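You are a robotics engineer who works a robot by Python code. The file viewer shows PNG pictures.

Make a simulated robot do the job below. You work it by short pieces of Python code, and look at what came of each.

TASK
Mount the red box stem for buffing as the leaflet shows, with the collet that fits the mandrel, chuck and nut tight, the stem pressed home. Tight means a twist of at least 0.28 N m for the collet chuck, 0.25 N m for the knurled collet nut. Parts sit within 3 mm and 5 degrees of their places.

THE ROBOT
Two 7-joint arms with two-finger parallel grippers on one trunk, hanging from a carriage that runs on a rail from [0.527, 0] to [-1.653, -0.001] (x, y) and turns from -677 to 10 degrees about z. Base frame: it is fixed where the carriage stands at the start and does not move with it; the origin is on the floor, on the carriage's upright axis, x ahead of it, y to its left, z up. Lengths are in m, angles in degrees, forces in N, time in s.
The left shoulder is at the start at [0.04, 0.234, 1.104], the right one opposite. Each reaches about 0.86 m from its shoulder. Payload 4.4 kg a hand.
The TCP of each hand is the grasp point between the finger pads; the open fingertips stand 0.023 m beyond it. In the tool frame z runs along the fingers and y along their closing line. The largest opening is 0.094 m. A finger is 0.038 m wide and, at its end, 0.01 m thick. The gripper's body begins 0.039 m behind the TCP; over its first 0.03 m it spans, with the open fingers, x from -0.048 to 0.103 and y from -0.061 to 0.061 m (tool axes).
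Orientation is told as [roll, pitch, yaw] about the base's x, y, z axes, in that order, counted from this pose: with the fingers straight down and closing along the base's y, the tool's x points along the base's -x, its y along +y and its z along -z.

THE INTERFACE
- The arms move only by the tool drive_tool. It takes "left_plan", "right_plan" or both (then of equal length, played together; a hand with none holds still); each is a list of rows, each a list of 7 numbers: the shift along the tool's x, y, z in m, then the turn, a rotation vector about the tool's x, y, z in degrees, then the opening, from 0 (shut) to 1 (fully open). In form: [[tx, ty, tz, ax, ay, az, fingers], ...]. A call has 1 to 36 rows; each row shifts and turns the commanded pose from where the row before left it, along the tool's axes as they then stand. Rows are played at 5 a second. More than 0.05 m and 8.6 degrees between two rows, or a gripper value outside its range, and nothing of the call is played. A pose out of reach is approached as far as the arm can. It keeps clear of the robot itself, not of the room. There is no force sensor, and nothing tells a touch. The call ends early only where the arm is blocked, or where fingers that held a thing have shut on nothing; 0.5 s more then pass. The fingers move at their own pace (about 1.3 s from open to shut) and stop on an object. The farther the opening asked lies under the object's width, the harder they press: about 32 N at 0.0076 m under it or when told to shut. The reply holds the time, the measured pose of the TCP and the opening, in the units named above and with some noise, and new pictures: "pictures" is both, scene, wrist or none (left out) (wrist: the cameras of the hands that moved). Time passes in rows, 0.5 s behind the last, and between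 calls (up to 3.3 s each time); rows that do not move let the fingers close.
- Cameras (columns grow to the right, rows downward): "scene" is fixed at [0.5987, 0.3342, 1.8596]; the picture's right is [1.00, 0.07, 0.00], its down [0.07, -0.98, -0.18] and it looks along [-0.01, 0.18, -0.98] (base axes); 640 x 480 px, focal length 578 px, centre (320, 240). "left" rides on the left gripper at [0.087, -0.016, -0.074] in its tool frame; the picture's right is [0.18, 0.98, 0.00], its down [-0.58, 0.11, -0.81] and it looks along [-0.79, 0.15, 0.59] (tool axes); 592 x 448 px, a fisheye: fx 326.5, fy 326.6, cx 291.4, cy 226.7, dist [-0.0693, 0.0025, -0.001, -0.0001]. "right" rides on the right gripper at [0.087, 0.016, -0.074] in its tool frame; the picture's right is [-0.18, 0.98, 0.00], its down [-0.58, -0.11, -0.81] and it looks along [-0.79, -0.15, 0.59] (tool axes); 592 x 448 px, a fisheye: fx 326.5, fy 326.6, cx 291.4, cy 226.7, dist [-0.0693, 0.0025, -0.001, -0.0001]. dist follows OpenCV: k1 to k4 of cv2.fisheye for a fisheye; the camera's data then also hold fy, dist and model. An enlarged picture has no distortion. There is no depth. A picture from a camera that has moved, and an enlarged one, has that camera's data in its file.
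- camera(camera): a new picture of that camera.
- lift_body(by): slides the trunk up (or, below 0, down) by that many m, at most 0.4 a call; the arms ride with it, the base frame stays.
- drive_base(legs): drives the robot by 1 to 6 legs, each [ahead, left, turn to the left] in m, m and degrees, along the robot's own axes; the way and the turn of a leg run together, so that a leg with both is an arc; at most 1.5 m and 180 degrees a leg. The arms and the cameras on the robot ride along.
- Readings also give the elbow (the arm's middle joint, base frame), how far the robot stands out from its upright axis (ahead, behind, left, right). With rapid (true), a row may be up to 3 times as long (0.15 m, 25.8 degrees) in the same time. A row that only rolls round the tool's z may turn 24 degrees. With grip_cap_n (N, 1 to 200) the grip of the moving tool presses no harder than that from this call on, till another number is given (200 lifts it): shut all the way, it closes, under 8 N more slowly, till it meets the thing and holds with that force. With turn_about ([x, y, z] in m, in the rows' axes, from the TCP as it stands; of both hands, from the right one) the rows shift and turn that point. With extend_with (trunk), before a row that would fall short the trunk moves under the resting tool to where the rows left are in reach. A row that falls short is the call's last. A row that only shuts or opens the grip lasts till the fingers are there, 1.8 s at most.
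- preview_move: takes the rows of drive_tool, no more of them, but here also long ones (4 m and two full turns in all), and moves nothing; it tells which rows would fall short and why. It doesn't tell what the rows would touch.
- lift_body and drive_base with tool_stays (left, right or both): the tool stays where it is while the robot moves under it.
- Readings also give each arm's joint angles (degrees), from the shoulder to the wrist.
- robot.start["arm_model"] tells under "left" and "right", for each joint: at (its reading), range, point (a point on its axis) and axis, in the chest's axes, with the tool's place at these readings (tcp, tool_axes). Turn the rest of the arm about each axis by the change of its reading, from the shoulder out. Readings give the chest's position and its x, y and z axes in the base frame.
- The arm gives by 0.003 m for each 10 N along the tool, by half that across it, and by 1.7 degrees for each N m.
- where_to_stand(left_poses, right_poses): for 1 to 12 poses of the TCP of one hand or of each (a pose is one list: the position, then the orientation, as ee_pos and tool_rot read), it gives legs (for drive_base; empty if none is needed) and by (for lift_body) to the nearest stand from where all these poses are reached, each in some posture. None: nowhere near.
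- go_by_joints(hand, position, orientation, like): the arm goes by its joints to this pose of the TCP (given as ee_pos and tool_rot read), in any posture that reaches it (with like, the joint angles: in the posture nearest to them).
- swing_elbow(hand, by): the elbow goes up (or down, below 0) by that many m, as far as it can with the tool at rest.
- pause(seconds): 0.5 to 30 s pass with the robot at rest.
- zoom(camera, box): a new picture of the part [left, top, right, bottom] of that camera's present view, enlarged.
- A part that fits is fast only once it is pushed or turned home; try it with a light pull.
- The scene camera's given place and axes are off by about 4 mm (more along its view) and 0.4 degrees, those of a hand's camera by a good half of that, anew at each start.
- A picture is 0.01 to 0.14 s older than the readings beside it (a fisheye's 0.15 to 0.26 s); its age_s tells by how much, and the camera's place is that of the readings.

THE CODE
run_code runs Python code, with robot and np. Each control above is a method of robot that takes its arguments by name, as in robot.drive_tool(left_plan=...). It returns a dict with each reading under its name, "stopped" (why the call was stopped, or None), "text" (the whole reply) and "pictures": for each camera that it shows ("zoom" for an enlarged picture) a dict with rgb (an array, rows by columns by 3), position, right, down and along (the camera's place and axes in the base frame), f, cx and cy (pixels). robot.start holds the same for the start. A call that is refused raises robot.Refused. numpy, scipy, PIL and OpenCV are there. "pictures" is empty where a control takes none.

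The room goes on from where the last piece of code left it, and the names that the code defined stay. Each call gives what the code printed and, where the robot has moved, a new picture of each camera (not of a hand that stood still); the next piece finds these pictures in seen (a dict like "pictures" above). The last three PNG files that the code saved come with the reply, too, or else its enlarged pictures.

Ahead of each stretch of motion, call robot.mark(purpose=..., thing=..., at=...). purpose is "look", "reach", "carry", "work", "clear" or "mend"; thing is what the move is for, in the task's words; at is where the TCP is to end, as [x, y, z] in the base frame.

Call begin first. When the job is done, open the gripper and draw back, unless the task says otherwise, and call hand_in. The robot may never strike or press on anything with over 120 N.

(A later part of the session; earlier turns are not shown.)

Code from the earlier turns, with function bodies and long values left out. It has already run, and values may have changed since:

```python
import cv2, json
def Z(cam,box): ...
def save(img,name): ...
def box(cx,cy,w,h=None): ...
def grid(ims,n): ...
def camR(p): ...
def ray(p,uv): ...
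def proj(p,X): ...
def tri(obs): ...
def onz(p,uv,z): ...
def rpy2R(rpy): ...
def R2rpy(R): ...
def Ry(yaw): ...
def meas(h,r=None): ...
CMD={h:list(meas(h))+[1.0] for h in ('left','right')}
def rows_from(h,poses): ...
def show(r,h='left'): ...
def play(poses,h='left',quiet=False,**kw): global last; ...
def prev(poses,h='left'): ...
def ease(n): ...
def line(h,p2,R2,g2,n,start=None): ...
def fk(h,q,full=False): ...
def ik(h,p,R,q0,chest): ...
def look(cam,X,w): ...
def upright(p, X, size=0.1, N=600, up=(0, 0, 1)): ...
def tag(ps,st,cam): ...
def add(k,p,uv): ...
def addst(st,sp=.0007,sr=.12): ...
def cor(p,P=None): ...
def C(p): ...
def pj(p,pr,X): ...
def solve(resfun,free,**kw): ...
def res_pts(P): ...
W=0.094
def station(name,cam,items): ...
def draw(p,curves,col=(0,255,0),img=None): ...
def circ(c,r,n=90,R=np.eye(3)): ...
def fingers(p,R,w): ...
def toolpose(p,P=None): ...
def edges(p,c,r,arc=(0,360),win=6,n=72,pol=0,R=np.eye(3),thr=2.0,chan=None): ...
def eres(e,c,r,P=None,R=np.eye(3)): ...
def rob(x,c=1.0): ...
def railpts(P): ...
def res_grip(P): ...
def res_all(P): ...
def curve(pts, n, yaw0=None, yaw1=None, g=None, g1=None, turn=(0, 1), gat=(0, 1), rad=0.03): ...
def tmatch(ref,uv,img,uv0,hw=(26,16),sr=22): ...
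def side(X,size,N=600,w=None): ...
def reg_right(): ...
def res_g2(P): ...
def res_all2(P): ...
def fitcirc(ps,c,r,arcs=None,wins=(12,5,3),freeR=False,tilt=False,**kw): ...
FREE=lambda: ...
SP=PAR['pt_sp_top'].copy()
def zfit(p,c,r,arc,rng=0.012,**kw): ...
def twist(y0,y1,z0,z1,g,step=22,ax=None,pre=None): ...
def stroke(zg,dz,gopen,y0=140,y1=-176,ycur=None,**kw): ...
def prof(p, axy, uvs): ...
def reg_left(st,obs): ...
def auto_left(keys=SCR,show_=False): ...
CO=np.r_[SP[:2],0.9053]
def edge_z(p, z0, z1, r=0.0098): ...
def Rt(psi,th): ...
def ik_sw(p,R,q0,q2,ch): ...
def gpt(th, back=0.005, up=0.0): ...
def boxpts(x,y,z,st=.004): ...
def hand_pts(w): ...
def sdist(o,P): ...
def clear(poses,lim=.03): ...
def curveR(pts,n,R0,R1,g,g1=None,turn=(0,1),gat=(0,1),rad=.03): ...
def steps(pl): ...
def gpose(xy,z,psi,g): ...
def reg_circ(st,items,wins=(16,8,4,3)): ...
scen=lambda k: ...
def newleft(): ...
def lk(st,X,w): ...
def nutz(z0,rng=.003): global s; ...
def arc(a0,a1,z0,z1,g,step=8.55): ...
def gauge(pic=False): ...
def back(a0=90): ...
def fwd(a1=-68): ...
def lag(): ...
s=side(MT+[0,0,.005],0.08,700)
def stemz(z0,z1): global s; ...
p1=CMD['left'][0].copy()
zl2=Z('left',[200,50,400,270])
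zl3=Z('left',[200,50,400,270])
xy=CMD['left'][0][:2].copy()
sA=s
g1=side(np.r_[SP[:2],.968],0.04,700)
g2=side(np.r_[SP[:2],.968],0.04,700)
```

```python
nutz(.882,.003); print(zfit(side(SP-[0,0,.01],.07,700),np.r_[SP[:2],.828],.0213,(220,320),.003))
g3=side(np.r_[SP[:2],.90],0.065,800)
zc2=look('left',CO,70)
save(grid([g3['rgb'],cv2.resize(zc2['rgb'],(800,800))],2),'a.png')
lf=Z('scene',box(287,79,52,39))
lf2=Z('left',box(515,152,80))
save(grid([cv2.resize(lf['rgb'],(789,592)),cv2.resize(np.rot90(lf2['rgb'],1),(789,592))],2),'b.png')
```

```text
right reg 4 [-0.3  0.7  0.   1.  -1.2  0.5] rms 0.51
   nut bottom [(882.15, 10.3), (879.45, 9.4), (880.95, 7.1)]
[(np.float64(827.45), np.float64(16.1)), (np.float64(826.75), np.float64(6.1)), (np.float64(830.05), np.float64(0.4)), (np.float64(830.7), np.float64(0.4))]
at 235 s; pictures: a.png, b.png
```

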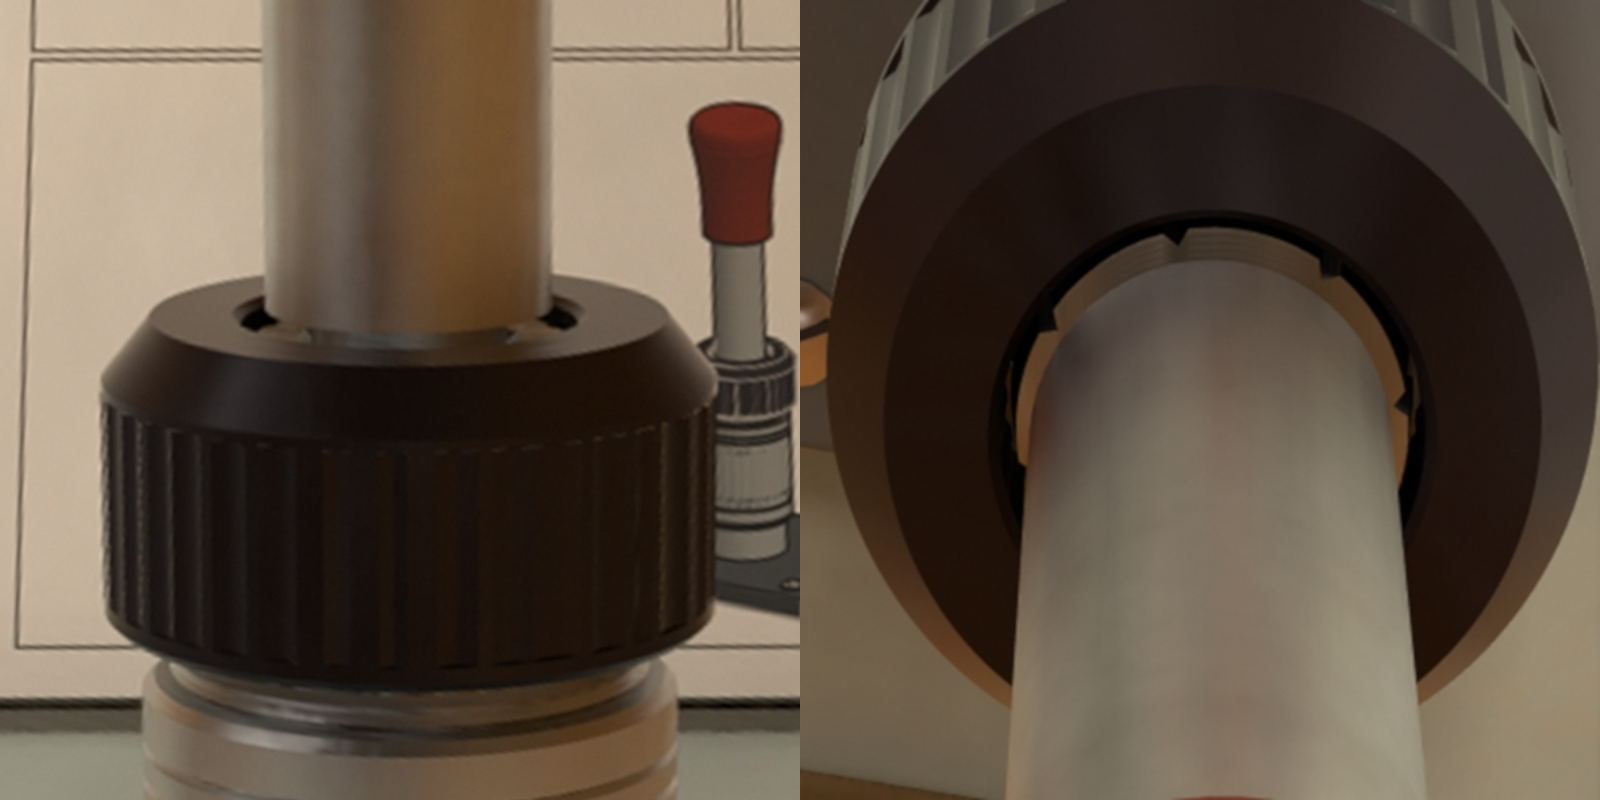

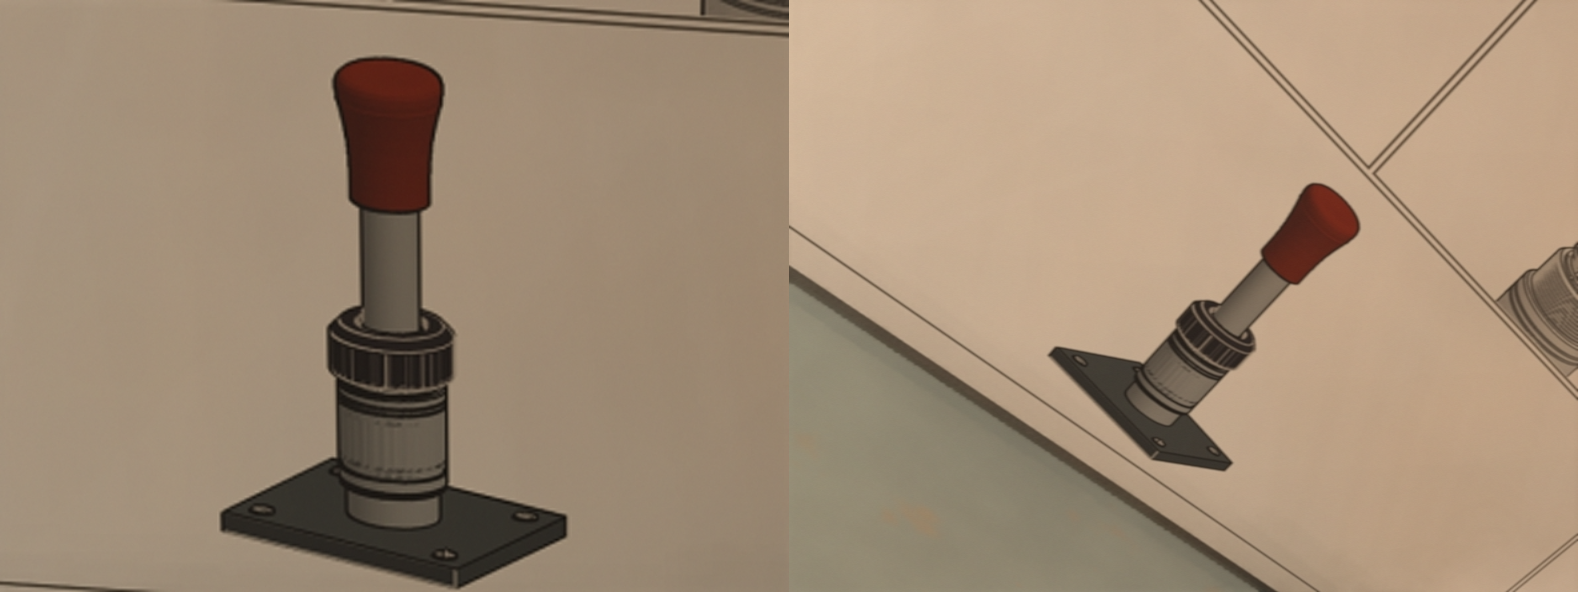

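```python
robot.mark(purpose='work',thing='red box stem and mandrel',at=[SP[0],SP[1],1.008])
r=play([(np.r_[xy,z],Ry(0),0) for z in (1.0125,1.0105,1.008,1.0055,1.003,1.001,1.000)],grip_cap_n=200)
stemz(.96,1.0); g2=side(np.r_[SP[:2],.968],0.04,700); g3=side(np.r_[SP[:2],.90],0.065,700)
save(grid([g2['rgb'],g3['rgb']],2),'a.png')
```

```text
t 236.4 stopped None | pos [0.4579, 0.5318, 1.0086] rot [0.2, -0.6, -0.3] grip 0.0401 | q [37.6, 129.2, -51.0, 129.7, 110.6, -66.5, 7.2] elbow [0.1507, 0.5404, 1.2891] chest [0.2283, 0.0008, 1.1025]
   meas-cmd mm [-0.23  0.71  8.6 ] deg [ 0.2 -0.6 -0.3]
right reg 4 [-0.2  0.4 -0.2  0.4 -1.4  0.9] rms 0.47
   stem bottom [968.0, 967.9]
at 236 s; pictures: scene, left, a.png
```

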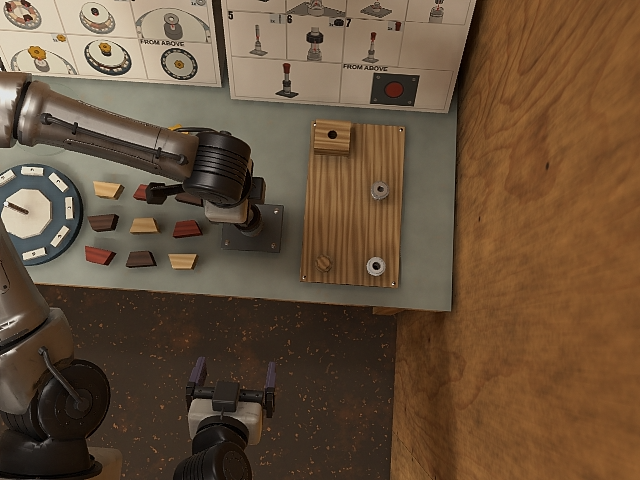

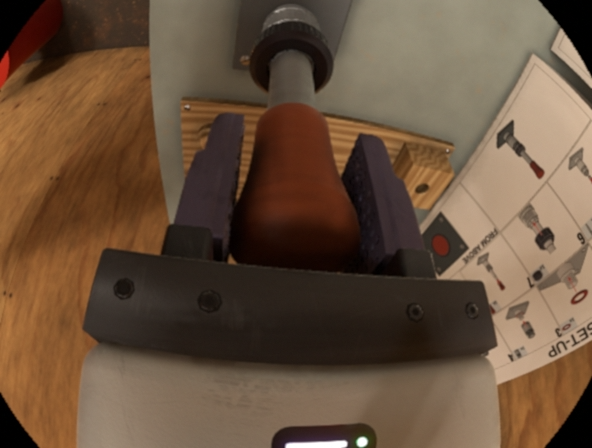

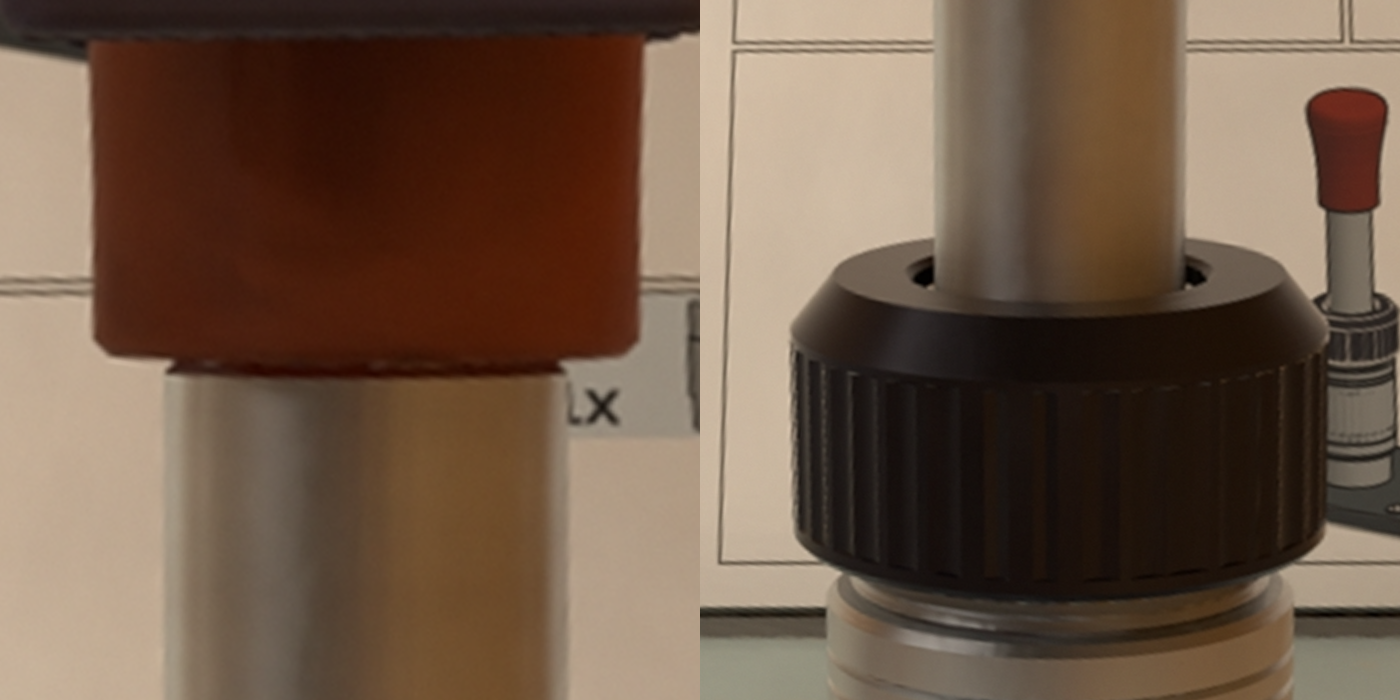

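```python
robot.mark(purpose='clear',thing='red box stem',at=[SP[0],SP[1],1.135])
p0=np.r_[xy,1.0055]
pl=[(np.r_[xy,1.003],Ry(0),0),(p0,Ry(0),0),(p0,Ry(0),0.062/W)]+curve([p0,np.r_[xy,1.135]],9,0,0,0.062/W,1.0,gat=(0,.6))
prev(pl); r=play(pl)
stemz(.96,1.0); nutz(.882,.002)
print(zfit(side(SP-[0,0,.01],.07,700),np.r_[SP[:2],.828],.0213,(220,320),.003))
f=side(np.r_[SP[:2],.915],0.26,900)
save(draw(f,[[np.r_[SP[:2],z]] for z in (.85,.9,.94,.98,1.03)]),'a.png')
save(Z('scene',[0,80,460,330])['rgb'],'b.png')
```

```text
every row is in reach
t 239.8 stopped None | pos [0.4566, 0.5299, 1.1353] rot [0.3, -0.1, -0.1] grip 0.0918 | q [40.5, 133.1, -34.1, 121.2, 123.9, -85.6, 2.8] elbow [0.1324, 0.5172, 1.3071] chest [0.2274, 0.001, 1.103]
   meas-cmd mm [-1.53 -1.19  0.3 ] deg [ 0.3 -0.1 -0.1]
right reg 4 [-0.2  0.3  0.4  1.8 -2.   1.5] rms 0.59
   stem bottom [967.7, 967.7]
right reg 4 [-0.2  0.2  0.4  1.8 -2.   1.6] rms 0.59
   nut bottom [(881.9, 10.7), (880.75, 5.5), (882.45, 4.0)]
[(np.float64(827.45), np.float64(16.7)), (np.float64(826.7), np.float64(6.1)), (np.float64(830.25), np.float64(0.4)), (np.float64(829.75), np.float64(0.4))]
at 240 s; pictures: scene, left, a.png, b.png
```

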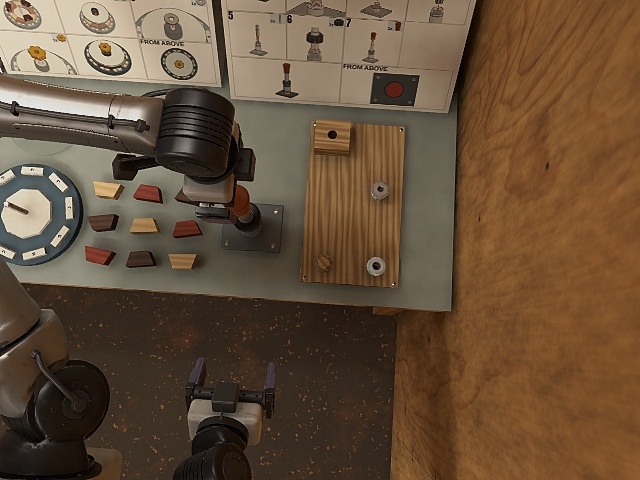

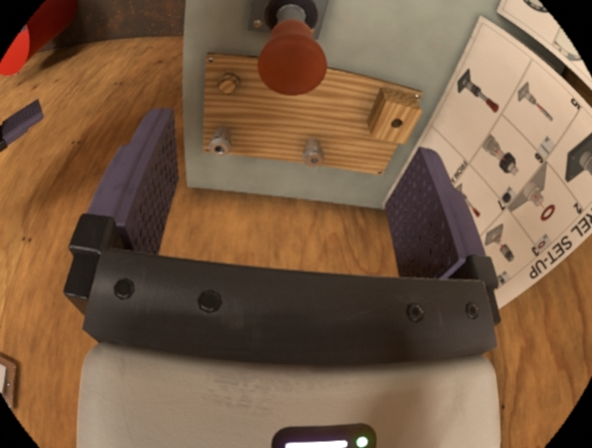

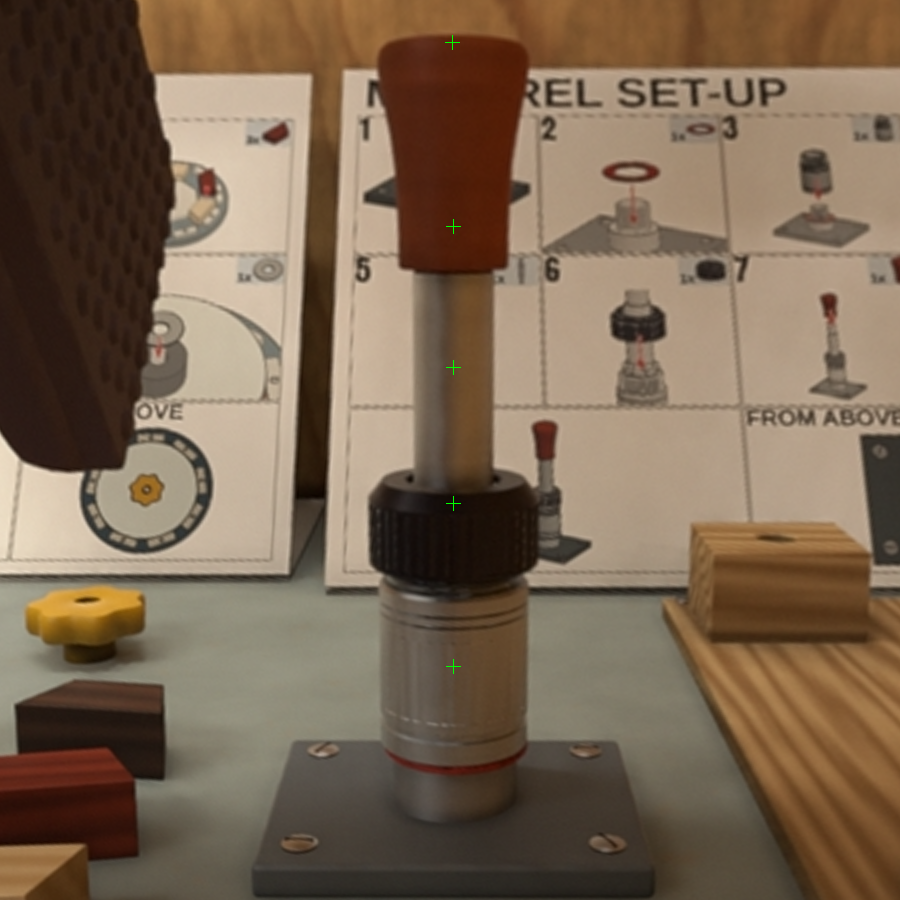

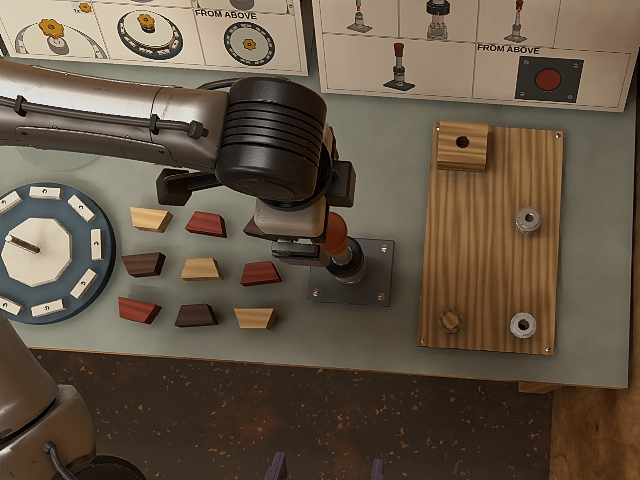

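Request:
hand_in()

```text
Handed in.
```

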